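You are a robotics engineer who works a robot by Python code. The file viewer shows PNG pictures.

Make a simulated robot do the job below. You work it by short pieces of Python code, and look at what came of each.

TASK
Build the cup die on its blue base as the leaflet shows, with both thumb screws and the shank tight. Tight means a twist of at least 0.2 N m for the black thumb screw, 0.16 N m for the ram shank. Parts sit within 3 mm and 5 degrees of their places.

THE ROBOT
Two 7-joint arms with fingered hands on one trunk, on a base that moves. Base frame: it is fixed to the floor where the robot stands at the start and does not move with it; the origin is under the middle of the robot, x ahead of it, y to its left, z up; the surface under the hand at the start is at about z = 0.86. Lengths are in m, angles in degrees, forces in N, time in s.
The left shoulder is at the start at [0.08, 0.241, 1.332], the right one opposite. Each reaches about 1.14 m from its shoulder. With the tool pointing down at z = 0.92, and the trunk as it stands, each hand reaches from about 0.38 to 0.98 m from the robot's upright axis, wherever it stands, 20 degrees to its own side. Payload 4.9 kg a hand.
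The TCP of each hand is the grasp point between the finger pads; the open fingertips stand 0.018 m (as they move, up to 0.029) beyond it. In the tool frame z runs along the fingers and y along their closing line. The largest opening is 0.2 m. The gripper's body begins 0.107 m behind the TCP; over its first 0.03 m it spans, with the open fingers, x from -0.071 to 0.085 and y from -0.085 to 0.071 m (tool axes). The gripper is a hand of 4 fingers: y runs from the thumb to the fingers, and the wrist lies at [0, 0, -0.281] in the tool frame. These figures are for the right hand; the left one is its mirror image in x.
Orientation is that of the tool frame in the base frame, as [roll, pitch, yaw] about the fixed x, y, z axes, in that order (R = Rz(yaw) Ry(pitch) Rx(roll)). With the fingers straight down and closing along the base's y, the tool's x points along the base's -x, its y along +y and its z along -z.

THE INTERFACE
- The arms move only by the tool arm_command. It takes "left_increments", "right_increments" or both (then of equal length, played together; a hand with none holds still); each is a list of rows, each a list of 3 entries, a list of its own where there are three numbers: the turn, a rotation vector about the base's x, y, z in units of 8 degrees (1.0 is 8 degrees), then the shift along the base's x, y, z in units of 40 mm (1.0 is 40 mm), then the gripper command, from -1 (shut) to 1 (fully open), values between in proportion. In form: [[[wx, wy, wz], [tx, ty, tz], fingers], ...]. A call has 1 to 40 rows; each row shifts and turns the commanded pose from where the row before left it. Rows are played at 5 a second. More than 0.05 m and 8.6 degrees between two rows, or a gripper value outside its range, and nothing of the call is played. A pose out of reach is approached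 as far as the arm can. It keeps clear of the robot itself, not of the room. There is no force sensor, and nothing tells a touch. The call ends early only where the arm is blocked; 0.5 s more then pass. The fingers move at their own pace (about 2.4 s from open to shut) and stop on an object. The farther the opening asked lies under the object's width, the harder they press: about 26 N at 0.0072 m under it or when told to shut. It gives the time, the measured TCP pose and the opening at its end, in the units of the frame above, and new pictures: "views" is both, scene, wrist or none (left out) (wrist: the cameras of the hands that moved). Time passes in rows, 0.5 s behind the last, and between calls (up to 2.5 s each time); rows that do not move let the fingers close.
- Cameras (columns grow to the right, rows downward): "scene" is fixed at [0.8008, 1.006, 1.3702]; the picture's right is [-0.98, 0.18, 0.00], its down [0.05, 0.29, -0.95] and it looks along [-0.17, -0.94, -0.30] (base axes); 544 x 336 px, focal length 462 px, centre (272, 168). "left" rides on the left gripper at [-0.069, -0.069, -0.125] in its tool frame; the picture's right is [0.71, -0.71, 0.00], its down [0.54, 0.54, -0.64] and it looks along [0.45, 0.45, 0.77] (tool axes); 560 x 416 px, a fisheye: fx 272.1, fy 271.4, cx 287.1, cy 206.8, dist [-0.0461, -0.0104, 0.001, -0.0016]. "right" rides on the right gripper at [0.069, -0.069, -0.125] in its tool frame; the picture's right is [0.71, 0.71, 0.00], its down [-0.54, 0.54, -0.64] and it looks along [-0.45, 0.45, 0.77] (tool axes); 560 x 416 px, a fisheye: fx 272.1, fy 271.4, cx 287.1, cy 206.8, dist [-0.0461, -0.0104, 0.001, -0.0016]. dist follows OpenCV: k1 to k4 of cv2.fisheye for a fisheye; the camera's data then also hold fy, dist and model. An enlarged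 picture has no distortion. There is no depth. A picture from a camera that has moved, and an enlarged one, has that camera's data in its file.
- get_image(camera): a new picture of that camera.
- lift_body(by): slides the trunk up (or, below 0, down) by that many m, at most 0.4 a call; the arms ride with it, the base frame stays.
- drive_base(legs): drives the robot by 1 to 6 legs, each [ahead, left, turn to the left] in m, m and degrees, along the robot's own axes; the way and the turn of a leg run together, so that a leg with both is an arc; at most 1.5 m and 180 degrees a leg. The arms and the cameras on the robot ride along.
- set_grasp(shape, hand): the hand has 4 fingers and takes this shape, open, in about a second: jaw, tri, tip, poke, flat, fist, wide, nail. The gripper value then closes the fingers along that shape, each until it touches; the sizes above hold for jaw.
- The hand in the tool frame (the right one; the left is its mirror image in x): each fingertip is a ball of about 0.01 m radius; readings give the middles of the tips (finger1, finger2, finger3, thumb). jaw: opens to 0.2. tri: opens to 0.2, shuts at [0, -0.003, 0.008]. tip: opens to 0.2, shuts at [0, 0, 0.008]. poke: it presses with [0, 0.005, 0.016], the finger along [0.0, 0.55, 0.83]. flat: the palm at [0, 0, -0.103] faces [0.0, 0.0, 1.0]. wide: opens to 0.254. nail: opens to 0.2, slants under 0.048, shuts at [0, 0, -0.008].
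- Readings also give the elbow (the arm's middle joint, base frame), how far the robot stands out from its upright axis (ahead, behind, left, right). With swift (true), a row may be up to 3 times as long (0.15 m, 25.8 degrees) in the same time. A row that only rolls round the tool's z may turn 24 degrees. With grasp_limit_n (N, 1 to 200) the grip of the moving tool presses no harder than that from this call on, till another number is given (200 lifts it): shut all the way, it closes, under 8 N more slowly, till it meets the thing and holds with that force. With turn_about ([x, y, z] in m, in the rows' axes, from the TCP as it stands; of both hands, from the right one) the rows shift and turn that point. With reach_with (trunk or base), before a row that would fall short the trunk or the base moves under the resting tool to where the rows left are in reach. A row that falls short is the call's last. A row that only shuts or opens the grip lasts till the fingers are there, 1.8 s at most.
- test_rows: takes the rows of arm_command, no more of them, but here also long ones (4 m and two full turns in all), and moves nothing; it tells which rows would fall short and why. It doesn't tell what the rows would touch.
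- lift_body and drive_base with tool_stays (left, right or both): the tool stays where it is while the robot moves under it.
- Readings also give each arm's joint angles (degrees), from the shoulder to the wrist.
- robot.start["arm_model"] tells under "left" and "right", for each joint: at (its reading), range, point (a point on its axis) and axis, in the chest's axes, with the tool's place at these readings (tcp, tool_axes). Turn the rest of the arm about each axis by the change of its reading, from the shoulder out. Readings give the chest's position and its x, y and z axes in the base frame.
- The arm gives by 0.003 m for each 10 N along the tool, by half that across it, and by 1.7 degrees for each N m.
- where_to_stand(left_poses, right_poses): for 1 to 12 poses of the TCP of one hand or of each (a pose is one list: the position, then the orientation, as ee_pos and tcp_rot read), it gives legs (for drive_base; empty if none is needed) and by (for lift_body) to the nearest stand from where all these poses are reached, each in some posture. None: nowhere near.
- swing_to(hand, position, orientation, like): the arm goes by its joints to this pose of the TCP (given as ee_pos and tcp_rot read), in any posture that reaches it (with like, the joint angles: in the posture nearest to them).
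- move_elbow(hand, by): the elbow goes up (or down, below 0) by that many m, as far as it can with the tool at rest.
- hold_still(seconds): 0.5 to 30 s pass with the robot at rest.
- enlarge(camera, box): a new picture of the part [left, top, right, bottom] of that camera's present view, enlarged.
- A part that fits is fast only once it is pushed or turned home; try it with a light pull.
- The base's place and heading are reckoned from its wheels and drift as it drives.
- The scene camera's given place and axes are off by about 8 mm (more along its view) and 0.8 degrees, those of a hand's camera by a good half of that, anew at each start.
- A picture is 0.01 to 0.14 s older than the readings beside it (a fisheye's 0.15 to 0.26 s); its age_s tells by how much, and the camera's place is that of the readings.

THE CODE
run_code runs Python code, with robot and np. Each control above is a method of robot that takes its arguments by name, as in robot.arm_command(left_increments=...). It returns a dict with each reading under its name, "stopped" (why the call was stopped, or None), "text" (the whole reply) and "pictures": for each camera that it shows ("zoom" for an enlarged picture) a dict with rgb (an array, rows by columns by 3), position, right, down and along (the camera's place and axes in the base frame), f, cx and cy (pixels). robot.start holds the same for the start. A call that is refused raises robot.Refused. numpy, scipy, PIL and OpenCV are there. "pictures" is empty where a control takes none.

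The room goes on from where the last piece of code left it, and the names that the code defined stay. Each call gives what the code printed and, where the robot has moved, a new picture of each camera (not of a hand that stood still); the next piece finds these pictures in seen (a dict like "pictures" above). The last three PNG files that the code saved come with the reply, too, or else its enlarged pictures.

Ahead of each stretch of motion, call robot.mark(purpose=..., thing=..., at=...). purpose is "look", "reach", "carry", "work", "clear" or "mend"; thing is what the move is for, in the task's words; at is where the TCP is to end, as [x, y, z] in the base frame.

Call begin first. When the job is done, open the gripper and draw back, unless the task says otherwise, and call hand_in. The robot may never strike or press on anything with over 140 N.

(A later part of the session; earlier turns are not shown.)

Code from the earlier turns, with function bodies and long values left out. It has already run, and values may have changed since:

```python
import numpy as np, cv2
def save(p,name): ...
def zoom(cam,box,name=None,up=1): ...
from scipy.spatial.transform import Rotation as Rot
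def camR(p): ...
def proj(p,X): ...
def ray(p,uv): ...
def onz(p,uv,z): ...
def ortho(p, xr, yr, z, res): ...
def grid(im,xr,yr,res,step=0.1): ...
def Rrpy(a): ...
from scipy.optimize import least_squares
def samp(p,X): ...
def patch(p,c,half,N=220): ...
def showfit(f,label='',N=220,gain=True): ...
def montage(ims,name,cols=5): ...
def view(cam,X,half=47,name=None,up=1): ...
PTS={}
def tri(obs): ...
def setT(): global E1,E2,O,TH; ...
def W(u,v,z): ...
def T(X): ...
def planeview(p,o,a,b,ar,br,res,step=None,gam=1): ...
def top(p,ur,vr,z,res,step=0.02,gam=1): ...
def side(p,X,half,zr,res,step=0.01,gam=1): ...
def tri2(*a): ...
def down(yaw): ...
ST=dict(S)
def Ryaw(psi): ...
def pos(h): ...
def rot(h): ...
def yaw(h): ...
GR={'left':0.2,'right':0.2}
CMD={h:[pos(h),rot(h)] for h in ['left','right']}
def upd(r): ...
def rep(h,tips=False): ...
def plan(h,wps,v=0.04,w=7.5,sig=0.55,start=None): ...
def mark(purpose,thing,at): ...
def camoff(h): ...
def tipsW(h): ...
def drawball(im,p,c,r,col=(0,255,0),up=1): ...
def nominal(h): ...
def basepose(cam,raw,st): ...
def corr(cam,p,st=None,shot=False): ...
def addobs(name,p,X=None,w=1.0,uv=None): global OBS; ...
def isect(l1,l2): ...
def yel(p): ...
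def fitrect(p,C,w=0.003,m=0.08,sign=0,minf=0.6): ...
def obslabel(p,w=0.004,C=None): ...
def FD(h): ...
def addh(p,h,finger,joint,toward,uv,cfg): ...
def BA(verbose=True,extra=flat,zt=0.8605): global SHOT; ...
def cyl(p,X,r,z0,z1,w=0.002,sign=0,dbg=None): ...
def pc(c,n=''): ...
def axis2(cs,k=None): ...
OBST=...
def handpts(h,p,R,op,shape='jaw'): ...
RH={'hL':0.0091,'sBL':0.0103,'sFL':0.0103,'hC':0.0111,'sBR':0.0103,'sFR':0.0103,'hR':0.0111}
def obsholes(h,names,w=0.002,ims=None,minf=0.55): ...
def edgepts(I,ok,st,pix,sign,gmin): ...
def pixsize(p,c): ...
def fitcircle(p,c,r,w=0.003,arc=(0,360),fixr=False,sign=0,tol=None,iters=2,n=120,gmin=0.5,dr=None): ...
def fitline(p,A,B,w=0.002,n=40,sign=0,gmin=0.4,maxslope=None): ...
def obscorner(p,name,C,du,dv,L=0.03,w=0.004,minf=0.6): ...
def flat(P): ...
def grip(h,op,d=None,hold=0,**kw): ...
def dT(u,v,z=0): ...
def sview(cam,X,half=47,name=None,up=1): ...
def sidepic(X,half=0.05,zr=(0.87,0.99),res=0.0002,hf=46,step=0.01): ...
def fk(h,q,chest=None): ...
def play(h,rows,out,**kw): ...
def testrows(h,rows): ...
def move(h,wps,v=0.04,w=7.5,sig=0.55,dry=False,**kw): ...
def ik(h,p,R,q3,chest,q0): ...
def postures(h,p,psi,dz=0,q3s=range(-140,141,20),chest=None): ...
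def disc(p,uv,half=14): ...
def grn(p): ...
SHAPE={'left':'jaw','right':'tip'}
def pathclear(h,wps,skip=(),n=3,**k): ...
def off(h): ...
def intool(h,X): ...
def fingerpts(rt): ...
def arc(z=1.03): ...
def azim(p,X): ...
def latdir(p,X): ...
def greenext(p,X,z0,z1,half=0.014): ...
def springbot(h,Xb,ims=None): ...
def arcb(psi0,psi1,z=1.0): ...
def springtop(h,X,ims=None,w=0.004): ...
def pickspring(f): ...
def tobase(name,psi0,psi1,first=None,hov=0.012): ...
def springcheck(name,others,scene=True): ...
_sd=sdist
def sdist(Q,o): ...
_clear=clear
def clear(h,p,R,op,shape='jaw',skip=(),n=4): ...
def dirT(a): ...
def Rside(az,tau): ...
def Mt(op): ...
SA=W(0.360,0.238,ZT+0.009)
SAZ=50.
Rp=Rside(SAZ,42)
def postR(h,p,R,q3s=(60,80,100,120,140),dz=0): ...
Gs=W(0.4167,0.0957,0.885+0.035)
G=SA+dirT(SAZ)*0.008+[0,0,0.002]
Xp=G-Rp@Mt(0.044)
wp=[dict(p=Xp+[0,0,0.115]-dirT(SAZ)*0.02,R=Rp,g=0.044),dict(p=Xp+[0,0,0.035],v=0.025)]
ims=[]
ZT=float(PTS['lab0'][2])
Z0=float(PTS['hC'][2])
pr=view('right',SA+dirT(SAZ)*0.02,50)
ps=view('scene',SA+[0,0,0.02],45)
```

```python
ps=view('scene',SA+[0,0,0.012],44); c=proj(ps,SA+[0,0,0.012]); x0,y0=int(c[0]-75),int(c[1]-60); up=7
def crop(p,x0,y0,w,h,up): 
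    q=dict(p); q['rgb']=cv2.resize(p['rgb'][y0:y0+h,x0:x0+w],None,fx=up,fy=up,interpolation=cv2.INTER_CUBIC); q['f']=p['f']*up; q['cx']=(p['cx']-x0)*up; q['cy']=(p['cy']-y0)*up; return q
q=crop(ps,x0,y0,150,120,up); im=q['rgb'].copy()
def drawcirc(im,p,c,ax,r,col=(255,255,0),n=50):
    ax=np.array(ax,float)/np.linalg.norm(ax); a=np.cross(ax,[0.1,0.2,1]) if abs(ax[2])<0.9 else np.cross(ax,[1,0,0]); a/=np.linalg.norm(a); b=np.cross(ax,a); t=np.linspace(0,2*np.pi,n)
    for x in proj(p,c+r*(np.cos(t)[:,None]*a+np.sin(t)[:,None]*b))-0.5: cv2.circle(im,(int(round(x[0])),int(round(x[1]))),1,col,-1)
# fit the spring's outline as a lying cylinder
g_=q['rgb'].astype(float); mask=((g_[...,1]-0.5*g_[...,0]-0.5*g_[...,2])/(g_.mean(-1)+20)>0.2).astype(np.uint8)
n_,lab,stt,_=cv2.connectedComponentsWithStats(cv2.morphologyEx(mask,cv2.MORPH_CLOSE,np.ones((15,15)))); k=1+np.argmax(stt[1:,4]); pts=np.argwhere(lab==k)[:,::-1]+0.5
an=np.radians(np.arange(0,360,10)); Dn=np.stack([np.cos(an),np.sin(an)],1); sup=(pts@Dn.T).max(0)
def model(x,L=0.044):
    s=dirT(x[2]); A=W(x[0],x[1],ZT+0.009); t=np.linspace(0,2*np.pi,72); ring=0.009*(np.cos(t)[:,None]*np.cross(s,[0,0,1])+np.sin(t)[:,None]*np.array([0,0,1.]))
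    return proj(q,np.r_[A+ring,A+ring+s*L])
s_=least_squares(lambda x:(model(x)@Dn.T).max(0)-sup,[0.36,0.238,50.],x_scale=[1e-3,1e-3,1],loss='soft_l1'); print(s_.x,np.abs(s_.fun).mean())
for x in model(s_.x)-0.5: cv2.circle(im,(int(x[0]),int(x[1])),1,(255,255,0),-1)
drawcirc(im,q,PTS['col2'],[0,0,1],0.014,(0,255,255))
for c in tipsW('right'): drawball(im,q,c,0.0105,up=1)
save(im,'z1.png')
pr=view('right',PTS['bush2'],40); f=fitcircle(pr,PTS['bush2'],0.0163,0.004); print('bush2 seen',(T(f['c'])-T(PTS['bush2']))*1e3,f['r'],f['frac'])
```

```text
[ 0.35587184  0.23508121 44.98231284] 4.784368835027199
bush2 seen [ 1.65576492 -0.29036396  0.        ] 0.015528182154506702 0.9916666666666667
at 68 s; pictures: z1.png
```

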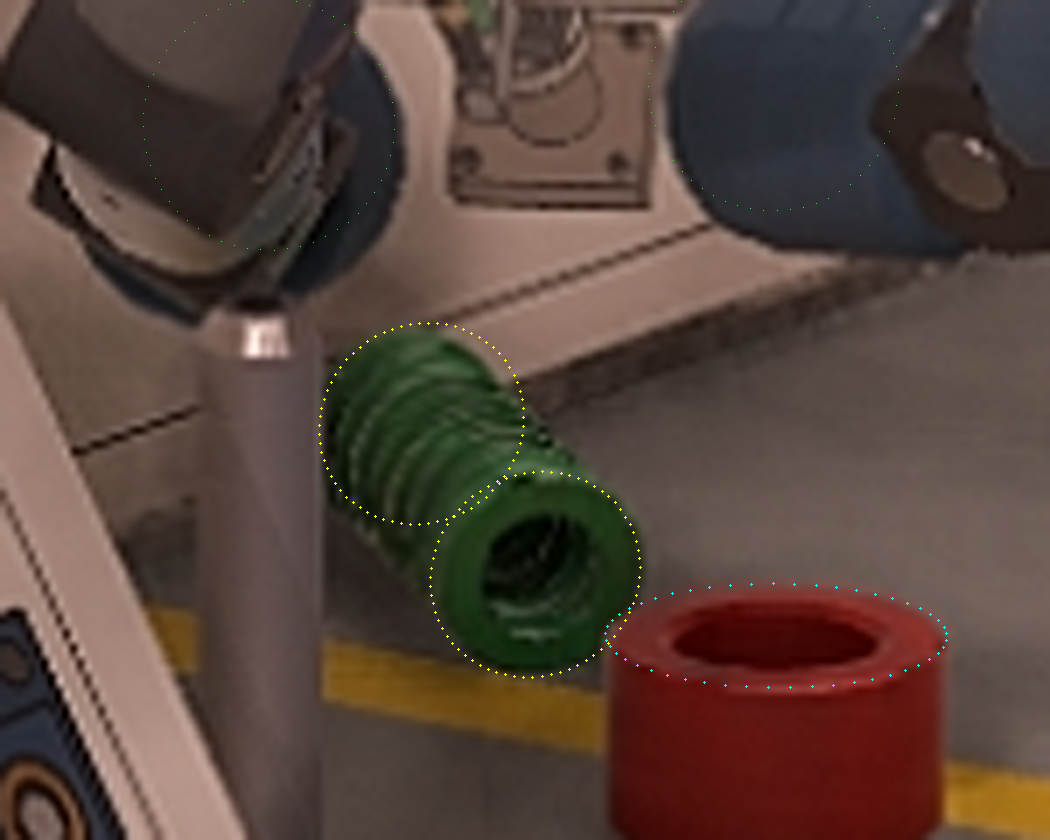

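```python
SAZ=48.; SA=W(0.358,0.2362,ZT+0.009); Rp=Rside(SAZ,42); G=SA+dirT(SAZ)*0.008+[0,0,0.002]
def gmid(): t=tipsW('right'); return (t[0]+t[1])/2
a=latdir(ps,G); d=G+[0,0,0.014]-(gmid()+a*0.0014); print(T(gmid())*1e3,d*1e3)
move('right',[dict(d=d,R=Rot.from_euler('z',-1.6,degrees=True).as_matrix()@CMD['right'][1],v=0.012)]); rep('right',True); print(T(gmid())*1e3)
def sidecheck():
    ps=view('scene',SA+[0,0,0.012],44); c=proj(ps,SA+[0,0,0.008]); q=crop(ps,int(c[0]-60),int(c[1]-55),120,100,5.6); im=q['rgb'].copy()
    pr=view('right',SA+dirT(SAZ)*0.015,55); im2=pr['rgb'].copy()
    for I,p in ((im,q),(im2,pr)):
        for t in (0,0.044): drawcirc(I,p,SA+dirT(SAZ)*t,dirT(SAZ),0.0088)
        for c in tipsW('right'): drawball(I,p,c,0.0105)
    montage([im,im2],'z1.png'); return q,pr
q,pr=sidecheck()
```

```text
[366.09445375 243.0178461  906.78869953] [  2.63219414   2.30787052 -21.24843791]
t 69.4 right [ 0.4849 -0.5778  0.9081] T [371.2 253.2 908.1] rpy [-147.2, 28.2, 148.8] psi -31.2 open 0.0427 cmd-meas [ 1.9  1.4 -1.8] [ 0.22 -0.18 -0.5 ]
   q [-38.6, 80.9, 116.4, 126.1, 123.5, 33.5, 30.7] elbow [0.4438, 0.0025, 1.2407] chest z 1.3297
   tips [[31.5, -0.1, 7.9], [-0.3, 31.1, 7.4], [-31.1, -0.2, 8.4], [-0.2, -31.7, 8.1]]
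[363.98572087 244.67941165 887.66128767]
at 69 s; pictures: scene, right, z1.png
```

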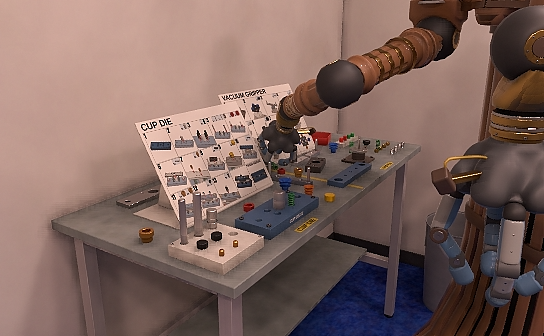

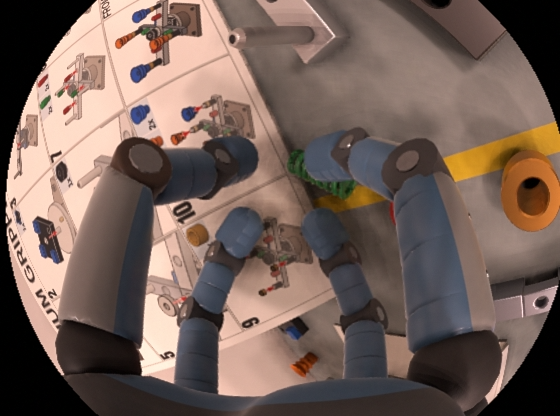

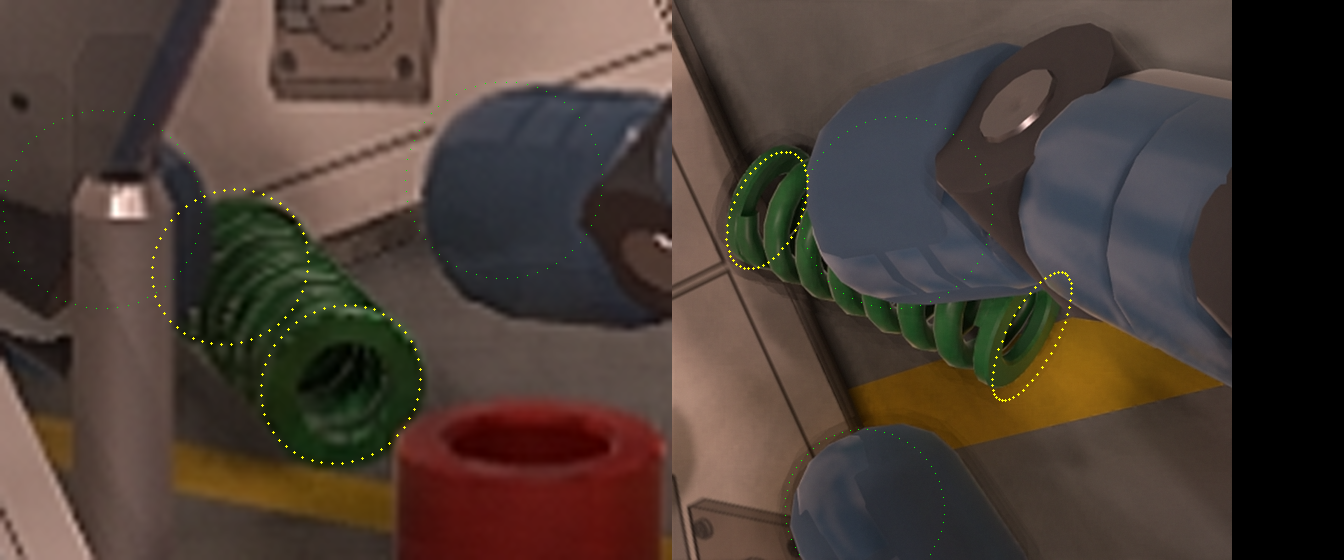

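```python
move('right',[dict(d=[0,0,-0.0155],v=0.008)]); rep('right'); print(T(gmid())*1e3)
q,pr=sidecheck()
```

```text
t 70.5 right [ 0.484  -0.5753  0.8916] T [370.  250.8 891.6] rpy [-147.2, 28.2, 148.8] psi -31.2 open 0.0427 cmd-meas [ 2.8 -1.1 -0.8] [ 0.22 -0.18 -0.5 ]
   q [-38.7, 79.4, 117.7, 124.9, 124.8, 32.9, 31.4] elbow [0.4405, 0.0041, 1.2272] chest z 1.3297
[362.79742336 242.30287025 871.16128767]
at 71 s; pictures: scene, right, z1.png
```

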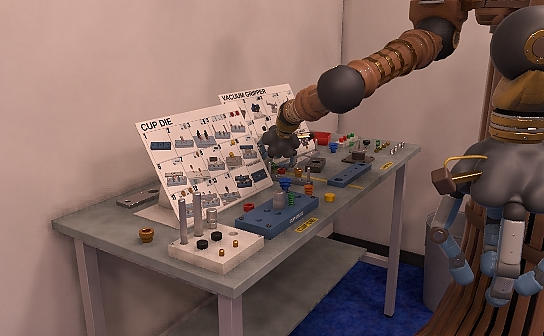

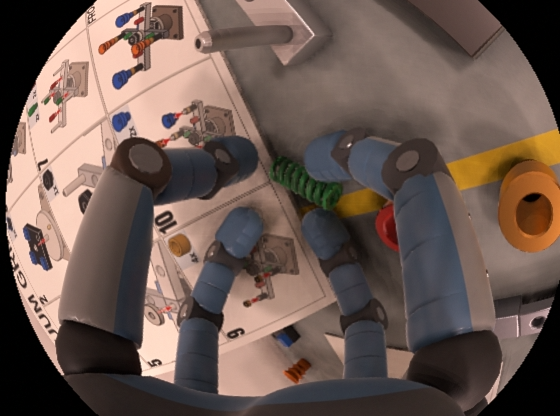

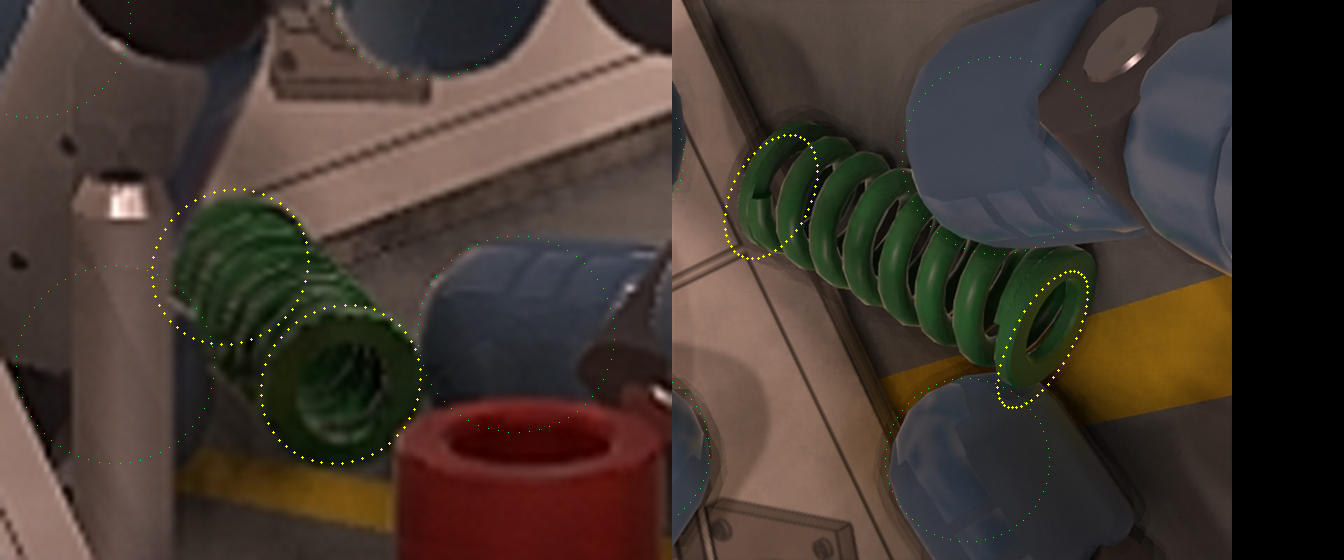

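```python
def rowsto(h,steps,**kw):
    rows=[];out=[]; p,R=CMD[h]
    for d,op in steps:
        p=p+np.array(d,float); rows.append([[0,0,0],(np.array(d)/0.04).tolist(),float(np.clip(op/0.1-1,-1,1))]); out.append((p,R,op))
    return play(h,rows,out,**kw)
st=-dirT(SAZ)*0.0005+np.array([0,0,-0.0008])
rowsto('right',[(st,0.040),(st,0.036),(st,0.032),([0,0,0],0.026),([0,0,0],0.026)],grasp_limit_n=10); rep('right',True); print(T(gmid())*1e3)
q,pr=sidecheck()
```

```text
t 72.8 right [ 0.4848 -0.5743  0.8909] T [368.7 250.7 890.9] rpy [-147.2, 28.1, 148.8] psi -31.2 open 0.0292 cmd-meas [ 1.8 -0.7 -2.5] [ 0.16 -0.26 -0.5 ]
   q [-38.9, 79.4, 117.9, 124.9, 124.8, 32.7, 31.6] elbow [0.4409, 0.0051, 1.2278] chest z 1.3297
   tips [[18.1, -3.6, 3.6], [-1.7, 17.0, 3.6], [-11.4, 0.2, 0.8], [0.5, -14.5, 2.5]]
[366.03341382 245.89350239 881.16672064]
at 73 s; pictures: scene, right, z1.png
```

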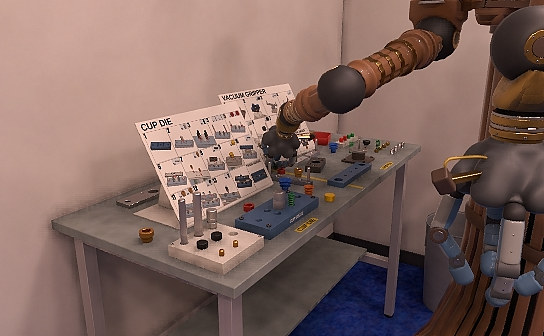

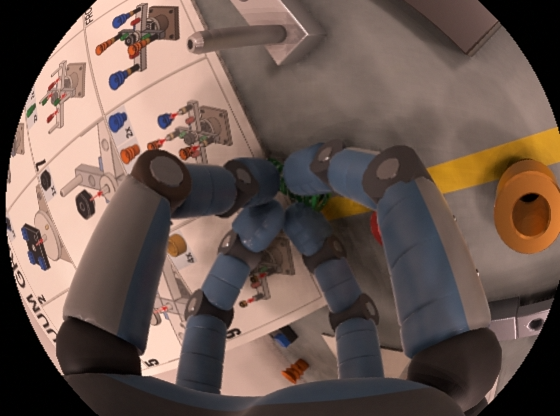

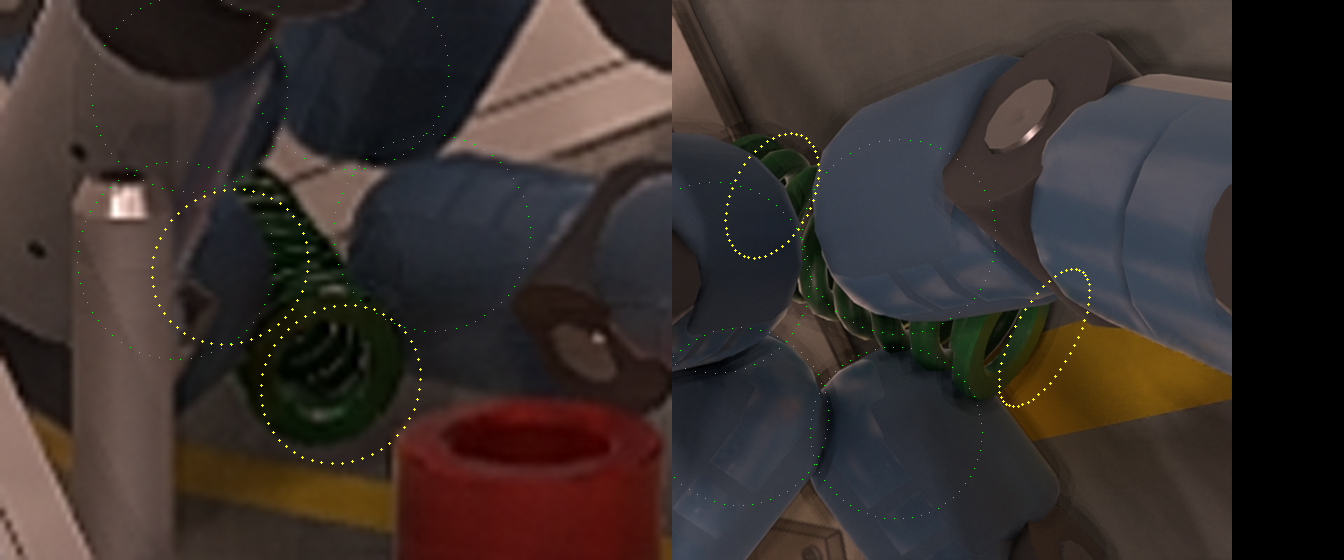

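```python
move('right',[dict(d=-dirT(SAZ)*0.004+np.array([0,0,0.013]),v=0.006)]); rep('right',True); print(T(gmid())*1e3)
q,pr=sidecheck()
```

```text
t 74.5 right [ 0.4853 -0.5709  0.9028] T [365.9 248.7 902.8] rpy [-147.2, 28.1, 148.8] psi -31.2 open 0.0292 cmd-meas [ 1.  -0.1 -1.4] [ 0.16 -0.26 -0.5 ]
   q [-39.4, 80.8, 117.2, 125.9, 123.4, 32.8, 31.7] elbow [0.4414, 0.009, 1.2378] chest z 1.3297
   tips [[17.4, -2.4, 3.3], [-3.2, 16.3, 3.7], [-10.2, -0.2, 2.0], [0.5, -14.5, 2.5]]
[362.75537454 244.82342559 893.53951851]
at 75 s; pictures: scene, right, z1.png
```

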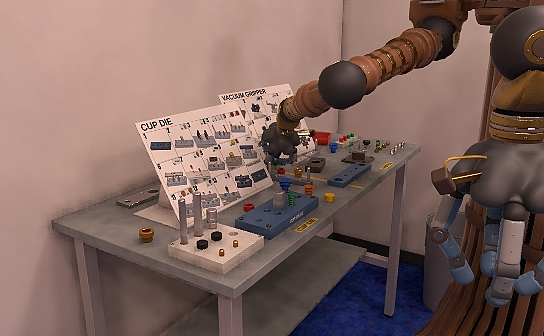

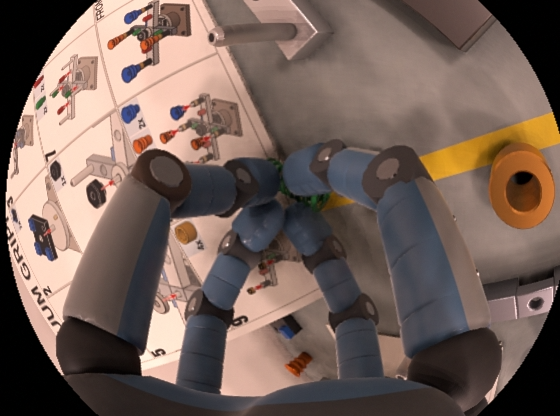

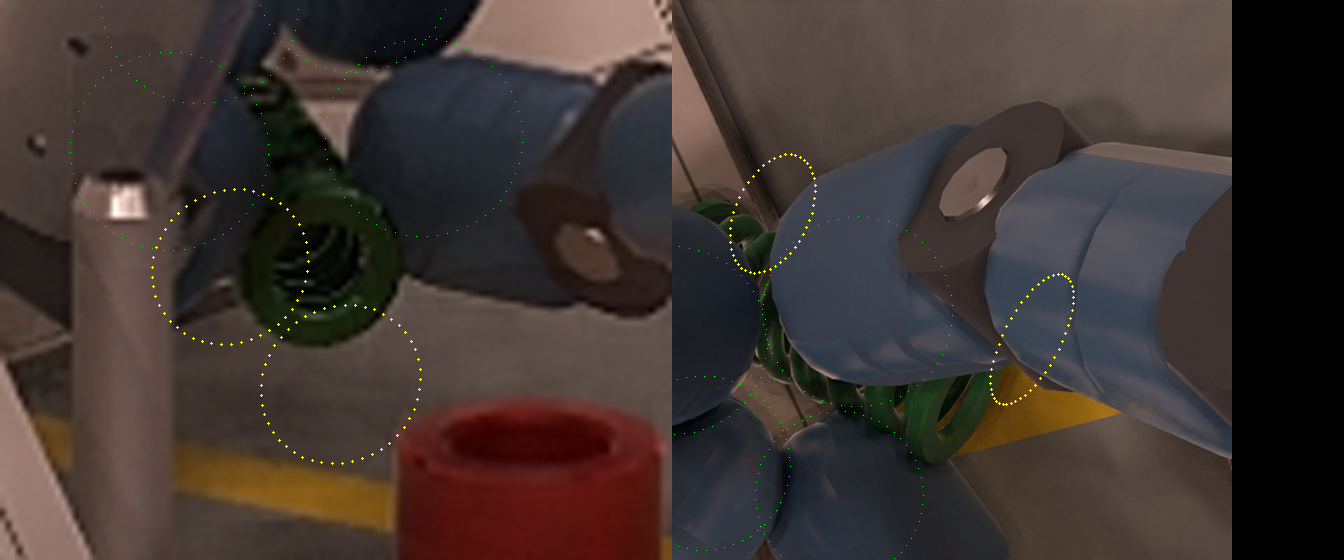

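```python
An,e=tri2((q,(320,268)),(pr,(276,407))); print(T(An)*1e3,e)
R0=rot('right'); sW=dirT(SAZ); At=R0.T@(An-pos('right')); st_=R0.T@sW; Bt=At+0.044*st_; print('near end',At*1e3,'far end',Bt*1e3,st_)
def Rroll(az,tau,roll): return Rside(az,tau)@Rot.from_euler('z',-roll,degrees=True).as_matrix()
Rs=Rroll(33,48,180); print('spring dir after roll',Rs@st_)
Bs=W(0.4175,0.0965,0.8842); Xs=Bs-Rs@Bt; print(T(Xs))
print(clear('right',Xs,Rs,0.008,'jaw',n=5),clear('right',Xs,Rs,0.04,'jaw',n=5))
wp=[dict(d=-dirT(SAZ)*0.015+np.array([0,0,0.04]),v=0.02),dict(p=W(0.375,0.19,0.965),R=Rroll(44,43,45)),dict(p=W(0.39,0.145,0.975),R=Rroll(40,45,100)),dict(p=Xs+[0,0,0.045],R=Rroll(35,47,160)),dict(p=Xs+[0,0,0.035],R=Rs),dict(p=Xs+[0,0,0.012],v=0.015)]
pathclear('right',wp,n=4,w=8.2); move('right',wp,w=8.2,dry=True)
_,out=plan('right',wp,w=8.2); print(min((o[0]+o[1]@Bt)[2] for o in out[4:]))
```

```text
[357.0552013  239.15558416 883.05895424] [1.08, 1.08]
near end [15.83612958 16.56405346  5.88927706] far end [-6.7385593  -6.99215499 35.41026054] [-0.51306111 -0.53536837  0.67093144]
spring dir after roll [ 0.01503419 -0.00540578 -0.99987237]
[0.40097663 0.08555579 0.91510934]
[(7.8, 'dieblock', 'f3'), (15.4, 'bush2', 'th'), (18.3, 'topplate', 'f3'), (19.3, 'barpin1', 'palm'), (24.6, 'table', 'f3')] [(8.6, 'bush2', 'th'), (11.4, 'dieblock', 'f3'), (12.7, 'topplate', 'f3'), (19.3, 'barpin1', 'palm'), (20.5, 'table', 'f3')]
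clear [(13.2, 'barpin2', 'f2'), (14.5, 'col2', 'f1'), (18.0, 'dieblock', 'f3'), (18.6, 'table', 'f1')]
26 every row is in reach
0.8962
at 75 s; pictures: scene
```

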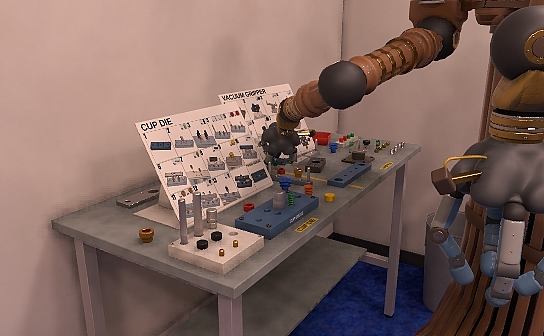

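```python
mark('mend','green spring',Xs); move('right',wp,w=8.2); rep('right',True)
def standcheck():
    p_,R_=pos('right'),rot('right'); A=p_+R_@At; B=p_+R_@Bt; print('model top',T(A)*1e3,'bottom',T(B)*1e3)
    ps=view('scene',(A+B)/2,44); c=proj(ps,(A+B)/2); q=crop(ps,int(c[0]-80),int(c[1]-75),160,160,3.5); im=q['rgb'].copy()
    pr=view('right',(A+B)/2,50); im2=pr['rgb'].copy()
    for I,p in ((im,q),(im2,pr)):
        for c in (A,B): drawcirc(I,p,c,B-A,0.0088)
    montage([im,im2],'z1.png'); return q,pr
q,pr=standcheck()
```

```text
t 80.0 right [ 0.3412 -0.4835  0.9286] T [402.1  84.1 928.6] rpy [141.3, -31.5, -44.3] psi 135.7 open 0.0291 cmd-meas [ 1.8 -0.2 -1.5] [ 0.2  -0.48  0.17]
   q [-74.2, 56.2, 117.7, 140.2, 105.5, 59.2, -99.9] elbow [0.2141, 0.0957, 1.0686] chest z 1.3326
   tips [[17.4, -2.4, 3.3], [-4.1, 15.8, 3.8], [-10.2, -0.2, 2.0], [0.5, -14.5, 2.5]]
model top [418.85390644  94.40034321 941.78588794] bottom [418.93332644  94.88479084 897.78862662]
at 80 s; pictures: scene, right, z1.png
```

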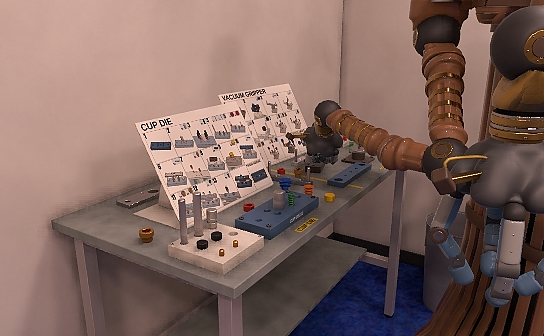

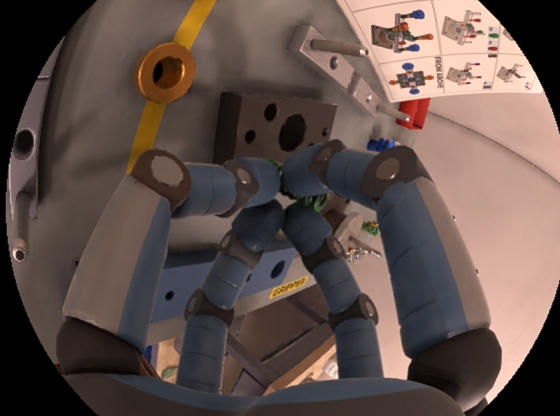

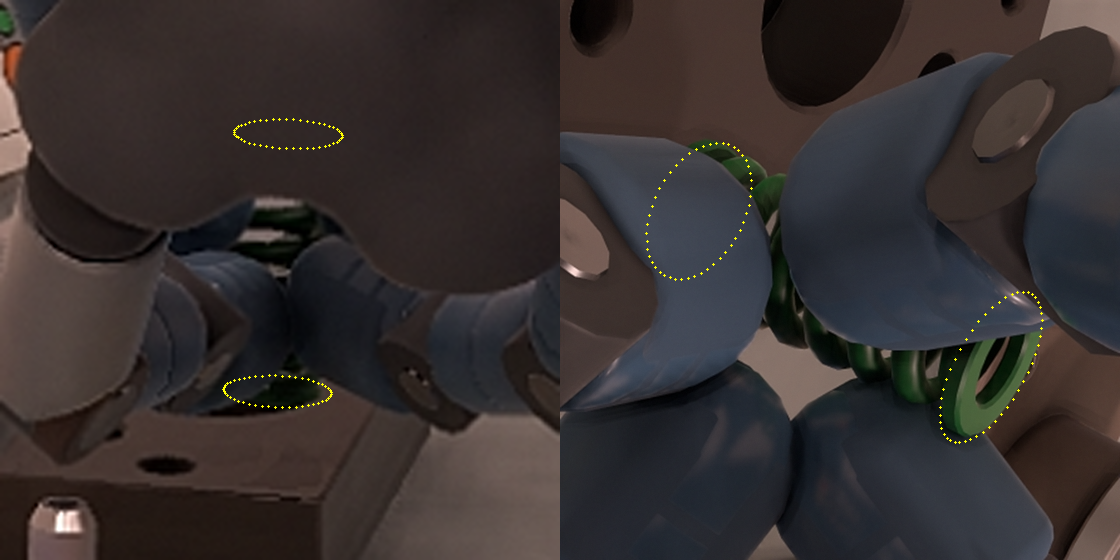

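```python
move('right',[dict(d=dT(0.0005,0.0015,-0.0138),v=0.005)]); rep('right',True); q,pr=standcheck()
```

```text
t 81.5 right [ 0.3407 -0.4841  0.9146] T [402.9  84.2 914.6] rpy [141.3, -31.6, -44.4] psi 135.6 open 0.0291 cmd-meas [ 3.1 -1.  -1.3] [ 0.27 -0.4   0.27]
   q [-74.5, 55.9, 119.5, 138.9, 106.3, 58.2, -98.5] elbow [0.2067, 0.0982, 1.07] chest z 1.3326
   tips [[17.4, -2.4, 3.3], [-4.1, 15.8, 3.8], [-10.2, -0.2, 2.0], [0.5, -14.5, 2.5]]
model top [419.65083022  94.40027015 927.80418111] bottom [419.73212012  94.96136052 883.80783388]
at 82 s; pictures: scene, right, z1.png
```

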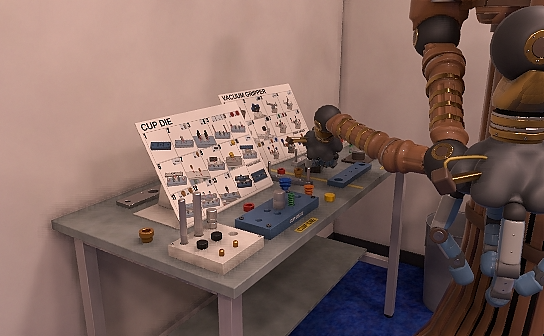

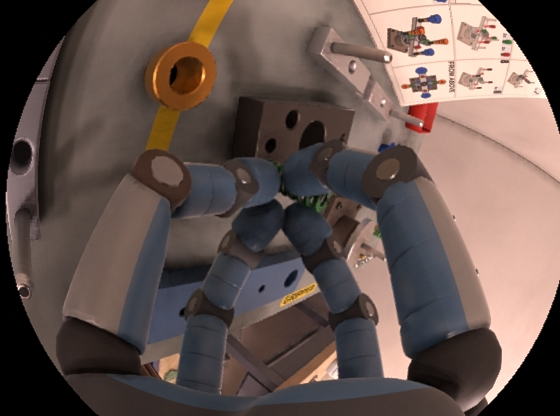

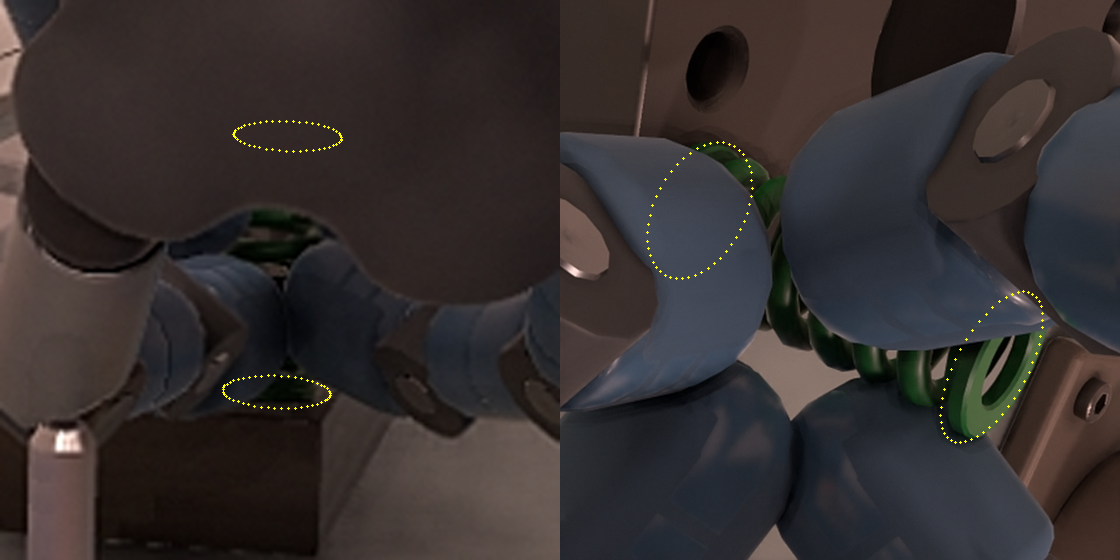

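```python
b=-dirT(33)*0.0012
rowsto('right',[(b,0.030),(b,0.034),(b*0.5,0.038),([0,0,0],0.042),([0,0,0],0.046),([0,0,0],0.046)]); rep('right',True); q,pr=standcheck()
```

```text
t 83.6 right [ 0.3427 -0.4811  0.9133] T [399.4  83.5 913.3] rpy [141.4, -31.4, -44.5] psi 135.5 open 0.0443 cmd-meas [ 1.6 -1.   0. ] [ 0.07 -0.49  0.32]
   q [-74.8, 56.2, 119.5, 138.9, 105.9, 58.2, -98.2] elbow [0.2066, 0.0972, 1.0682] chest z 1.3326
   tips [[31.9, 0.1, 8.3], [0.5, 32.7, 7.7], [-33.5, -0.4, 8.4], [-0.2, -32.1, 8.1]]
model top [416.12827013  93.80928287 926.44280377] bottom [416.14231357  94.21770026 882.44470156]
at 84 s; pictures: scene, right, z1.png
```

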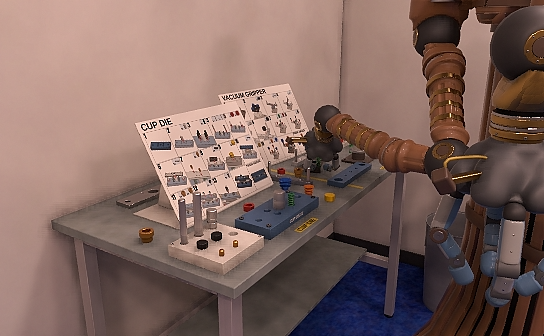

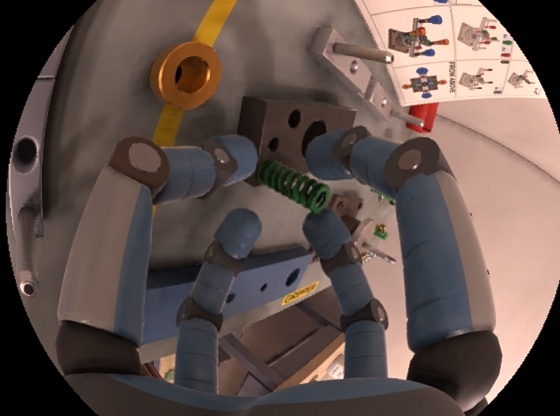

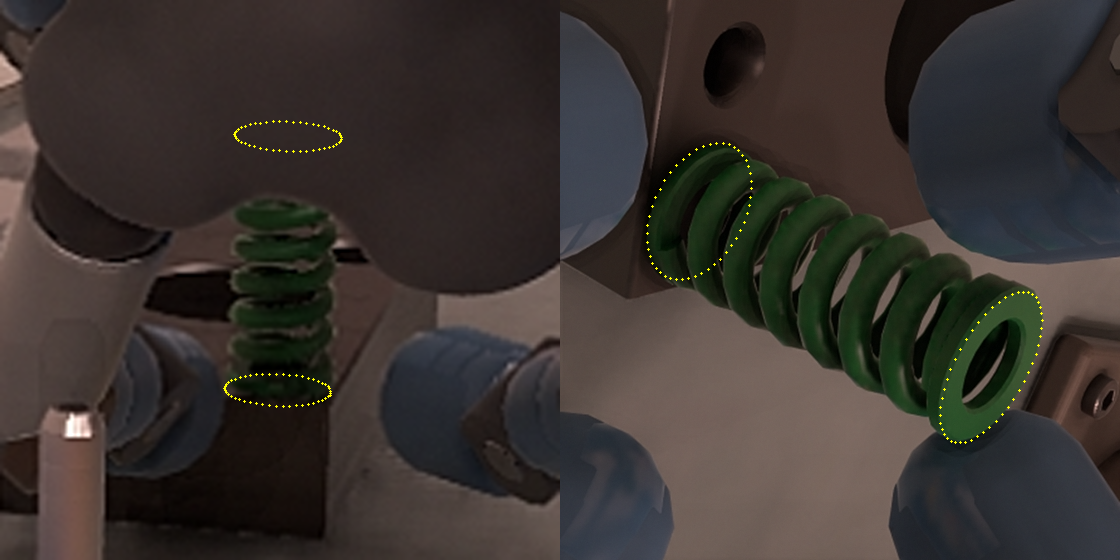

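```python
g2=W(0.4175,0.0945,0.8842+0.0435); OBST['g2']=('c',.4175,.0945,.009,.928)
zt=CMD['right'][1][:,2]
wp=[dict(d=-zt*0.055,v=0.02),dict(p=np.r_[g2[:2],1.01],psi=101)]
pathclear('right',wp,n=4); move('right',wp); 
upd(robot.set_grasp(shape='tip',hand='right')); SHAPE['right']='tip'; GR['right']=0.2; rep('right',True)
ims=[]; f=springtop('right',g2,ims,0.006); montage(ims,'z1.png')
```

```text
clear [(2.0, 'g2', 'f2'), (8.7, 'bush2', 'th'), (13.0, 'topplate', 'f3'), (18.9, 'dieblock', 'f3')]
t 87.4 right [ 0.337  -0.5018  1.0143] T [ 418.3   93.7 1014.3] rpy [-180.0, -0.2, -78.7] psi 101.3 open 0.1904 cmd-meas [ 1.1 -0.  -4.3] [ 0.2   0.04 -0.3 ]
   q [-19.9, 81.9, 92.7, 141.1, 97.4, 94.6, -132.3] elbow [0.508, -0.1283, 1.2677] chest z 1.3311
   tips [[134.6, 0.1, -5.1], [-0.6, 107.7, 9.2], [-134.9, -0.6, -4.1], [0.0, -108.3, 9.1]]
top [415.91  93.92 927.7 ] dia 17.16 1.0 tool [-1.47 -2.06 86.6 ]
at 87 s; pictures: scene, right, z1.png
```

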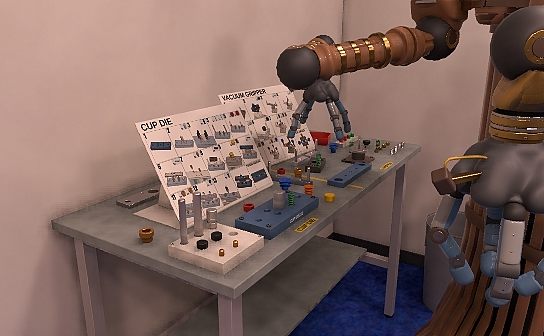

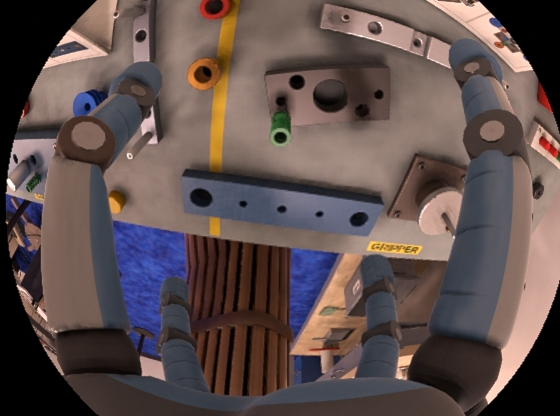

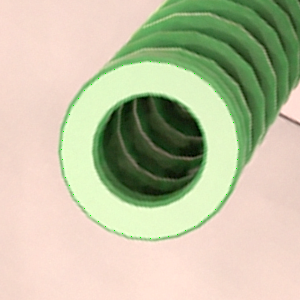

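```python
RH.update({'tp_big':0.0150,'tp_small':0.0130,'tp_s1':0.0054,'tp_s2':0.0054,'tp_c':0.006,'db_c':0.0175,'db_d1':0.0072,'db_t1':0.005})
ims=[]
for k in ['tp_big','tp_s1','tp_c','tp_s2','tp_small','db_c','db_d1']:
    ff=fitcircle(view('right',PTS[k],30),PTS[k],RH[k],0.004); print(k,(T(ff['c'])*1e3).round(1),round(ff['r']*2e3,2),round(ff['frac'],2)); ims.append(showfit(ff,k,160))
for k,u,v,r in [('db_d2',.4885,.1165,.0072),('db_t2',.503,.140,.005)]:
    X=W(u,v,0.8842); ff=fitcircle(view('right',X,30),X,r,0.004); print(k,(T(ff['c'])*1e3).round(1),round(ff['r']*2e3,2),round(ff['frac'],2)); ims.append(showfit(ff,k,160))
montage(ims,'z2.png',9)
PDB=view('right',PTS['db_c'],75); PTP=view('right',PTS['tp_c'],115)
X=np.r_[f['c'][:2],0.9285]+off('right')*[1,1,0]
wp=[dict(p=X+[0,0,0.028],g=0.034,v=0.02)]; pathclear('right',wp); move('right',wp); rep('right')
f=springtop('right',f['c']); save(view('right',pos('right')+[0,0,-0.03],50)['rgb'],'z1.png')
```

```text
tp_big [335.7 -21.6 878. ] 28.58 1.0
tp_s1 [388.6 -21.6 878. ] 9.22 1.0
tp_c [435.5 -22.5 878. ] 12.01 0.82
tp_s2 [482.5 -21.6 878. ] 9.22 1.0
tp_small [535.3 -21.6 878. ] 24.55 1.0
db_c [457.3 125.9 884. ] 34.86 0.85
db_d1 [423.5 133.3 884. ] 15.09 1.0
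db_d2 [490.6 118.8 884.2] 13.05 0.92
db_t2 [502.1 139.8 884.2] 10.29 1.0
clear [(15.5, 'g2', 'f2'), (37.1, 'barpin3', 'f1'), (53.5, 'dieblock', 'th')]
t 90.4 right [ 0.3375 -0.4999  0.9592] T [416.5  92.7 959.2] rpy [179.9, -0.2, -78.7] psi 101.3 open 0.0397 cmd-meas [ 2.4 -0.4 -2.7] [ 0.22 -0.06 -0.3 ]
   q [-21.2, 78.1, 100.4, 139.7, 105.7, 92.4, -130.5] elbow [0.4997, -0.122, 1.2341] chest z 1.3325
top [416.56  93.61 927.7 ] dia 17.12 0.98 tool [ 0.61 -0.55 31.5 ]
at 90 s; pictures: scene, right, z2.png, z1.png
```

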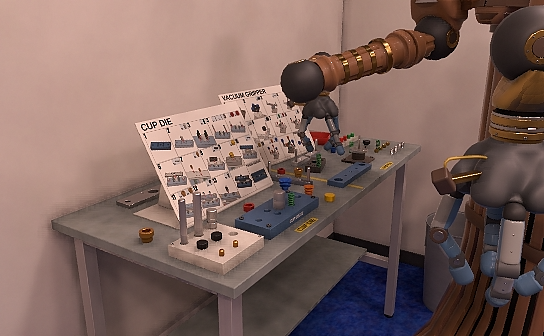

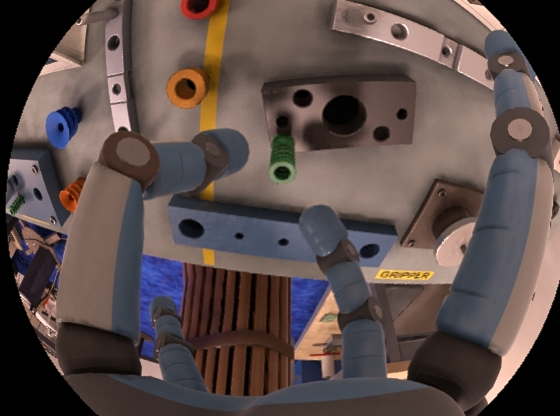

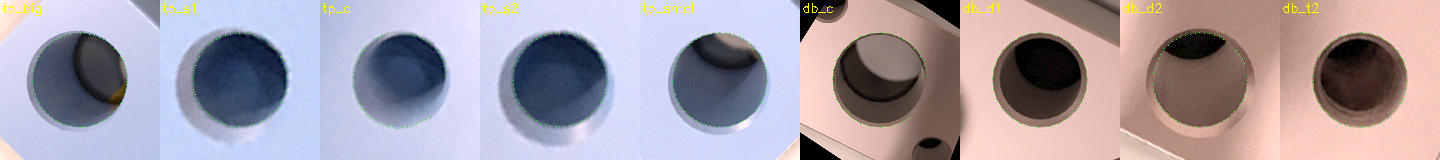

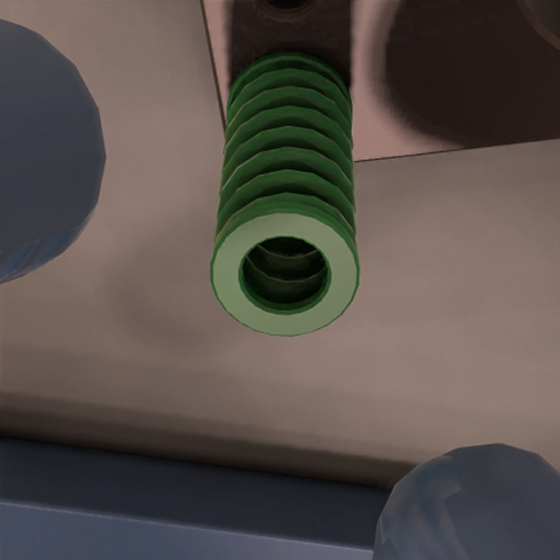

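```python
def pickspring(f):
    zt=f['c'][2]; d=f['c']-pos('right'); move('right',[dict(d=[d[0]*0.7,d[1]*0.7,zt+0.0005-pos('right')[2]],v=0.018)]); rep('right')
    f=springtop('right',f['c']); c=f['c']; s=0.0086/f['r']
    if 0.98<s<1.02: c=f['p']['position']+(c-f['p']['position'])*(1+0.7*(s-1))
    e=intool('right',c); print('offset',e); assert np.hypot(e[0],e[1])<4
    dd=None
    if abs(e[0])>1.0 or abs(e[1])>1.5: dd=rot('right')@np.array([e[0],e[1],0])*1e-3; dd[2]=0; print('shift',dd)
    grip('right',0.007,dd,grasp_limit_n=10); rep('right',True)
    p=view('right',pos('right')+[0,0,-0.015],50); return p['rgb'].copy()
mark('reach','green spring',np.r_[f['c'][:2],0.928])
im=pickspring(f); montage([im,sidepic(f['c'],0.05,(0.87,0.97),0.00018)],'z1.png')
```

```text
t 91.7 right [ 0.3383 -0.5021  0.9278] T [417.6  94.8 927.8] rpy [179.9, -0.2, -78.8] psi 101.2 open 0.0352 cmd-meas [ 2.   1.4 -2.3] [ 0.22 -0.06 -0.2 ]
   q [-21.5, 76.4, 104.4, 138.1, 109.8, 90.7, -129.5] elbow [0.499, -0.1216, 1.2181] chest z 1.3325
top [417.96  95.05 927.7 ] dia 17.73 0.88 tool [0.39 0.18 0.1 ]
offset [0.39 0.18 0.1 ]
t 92.8 right [ 0.3381 -0.5018  0.9275] T [417.5  94.5 927.5] rpy [-180.0, -0.2, -78.7] psi 101.3 open 0.0168 cmd-meas [ 2.2  1.1 -2. ] [ 0.2   0.04 -0.3 ]
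   q [-21.5, 76.4, 104.5, 138.2, 109.9, 90.7, -129.5] elbow [0.4996, -0.1178, 1.2175] chest z 1.3325
   tips [[135.3, -0.2, -5.2], [0.0, 15.7, 7.1], [-135.6, 0.5, -5.3], [0.6, -16.1, 7.3]]
at 93 s; pictures: scene, right, z1.png
```

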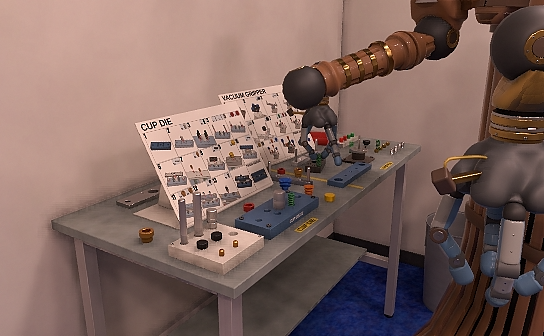

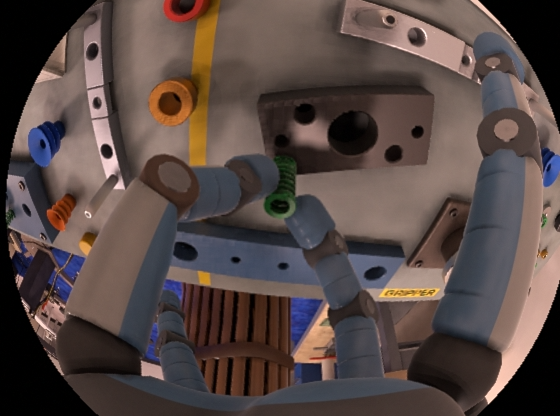

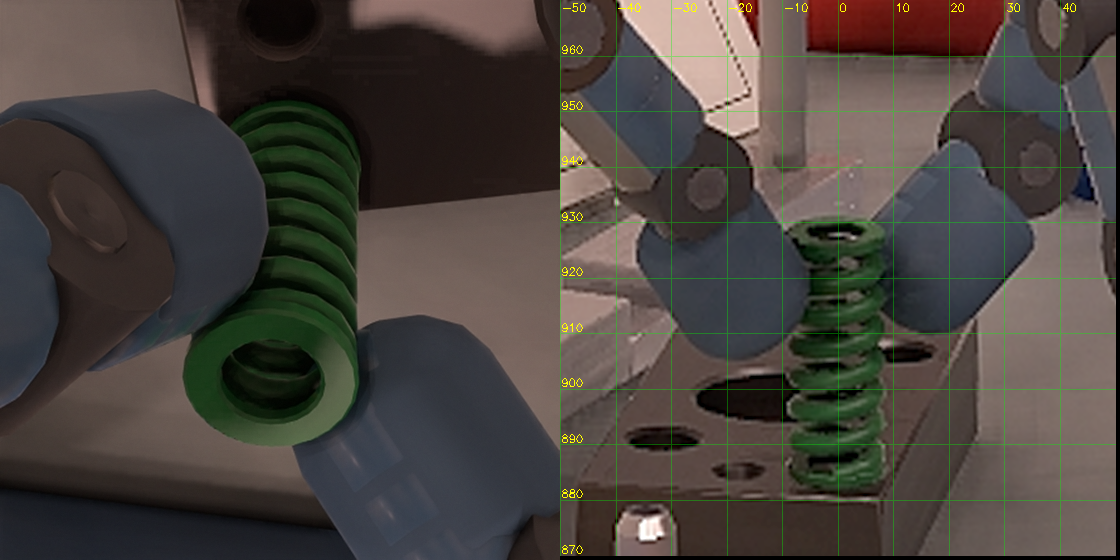

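```python
del OBST['g2']
H=PTS['sBR']; X=np.r_[H[:2],Z0+0.042+0.012]+[0.0015,0,-0.001]
wp=[dict(d=[0,0,0.06],v=0.025),dict(p=W(0.22,0.06,1.005)),dict(p=np.r_[X[:2],1.005]),dict(p=X,v=0.02)]
assert pathclear('right',wp)>4
mark('carry','green spring',np.r_[X[:2],0.922]); move('right',wp); rep('right',True)
e=springcheck('sBR',['hR','sBL','hL'],False)
```

```text
clear [(6.7, 'punch', 'th'), (11.5, 'sFR', 'f2'), (27.6, 'barpin3', 'f1')]
t 96.6 right [ 0.5439 -0.1741  0.9443] T [ 38.3  17.3 944.3] rpy [179.8, 0.2, -78.9] psi 101.1 open 0.0165 cmd-meas [ 2.8  2.2 -0.9] [-0.16 -0.23 -0.1 ]
   q [-66.8, 83.0, 100.9, 124.0, 102.1, 85.3, -69.5] elbow [0.2919, 0.1505, 1.2724] chest z 1.3339
   tips [[116.1, 0.2, 5.5], [0.0, 15.7, 7.1], [-115.0, -0.1, 6.0], [0.6, -16.1, 7.3]]
top [ 37.72  18.42 946.3 ] dia 17.71 0.84 tool [ 0.56 -1.13 -2.01]
bottom [ 38.23  17.87 902.8 ] 17.76 0.91 tool [ 0.56 -0.55 41.5 ]
sBR [1.27 2.04] 0.53
hR [-0.39  2.66] 0.75
sBL [2.53 2.72] 1.0
hL [3.86 2.87] 0.97
offset T 0.56 -1.4
at 97 s; pictures: scene, right, z1.png
```

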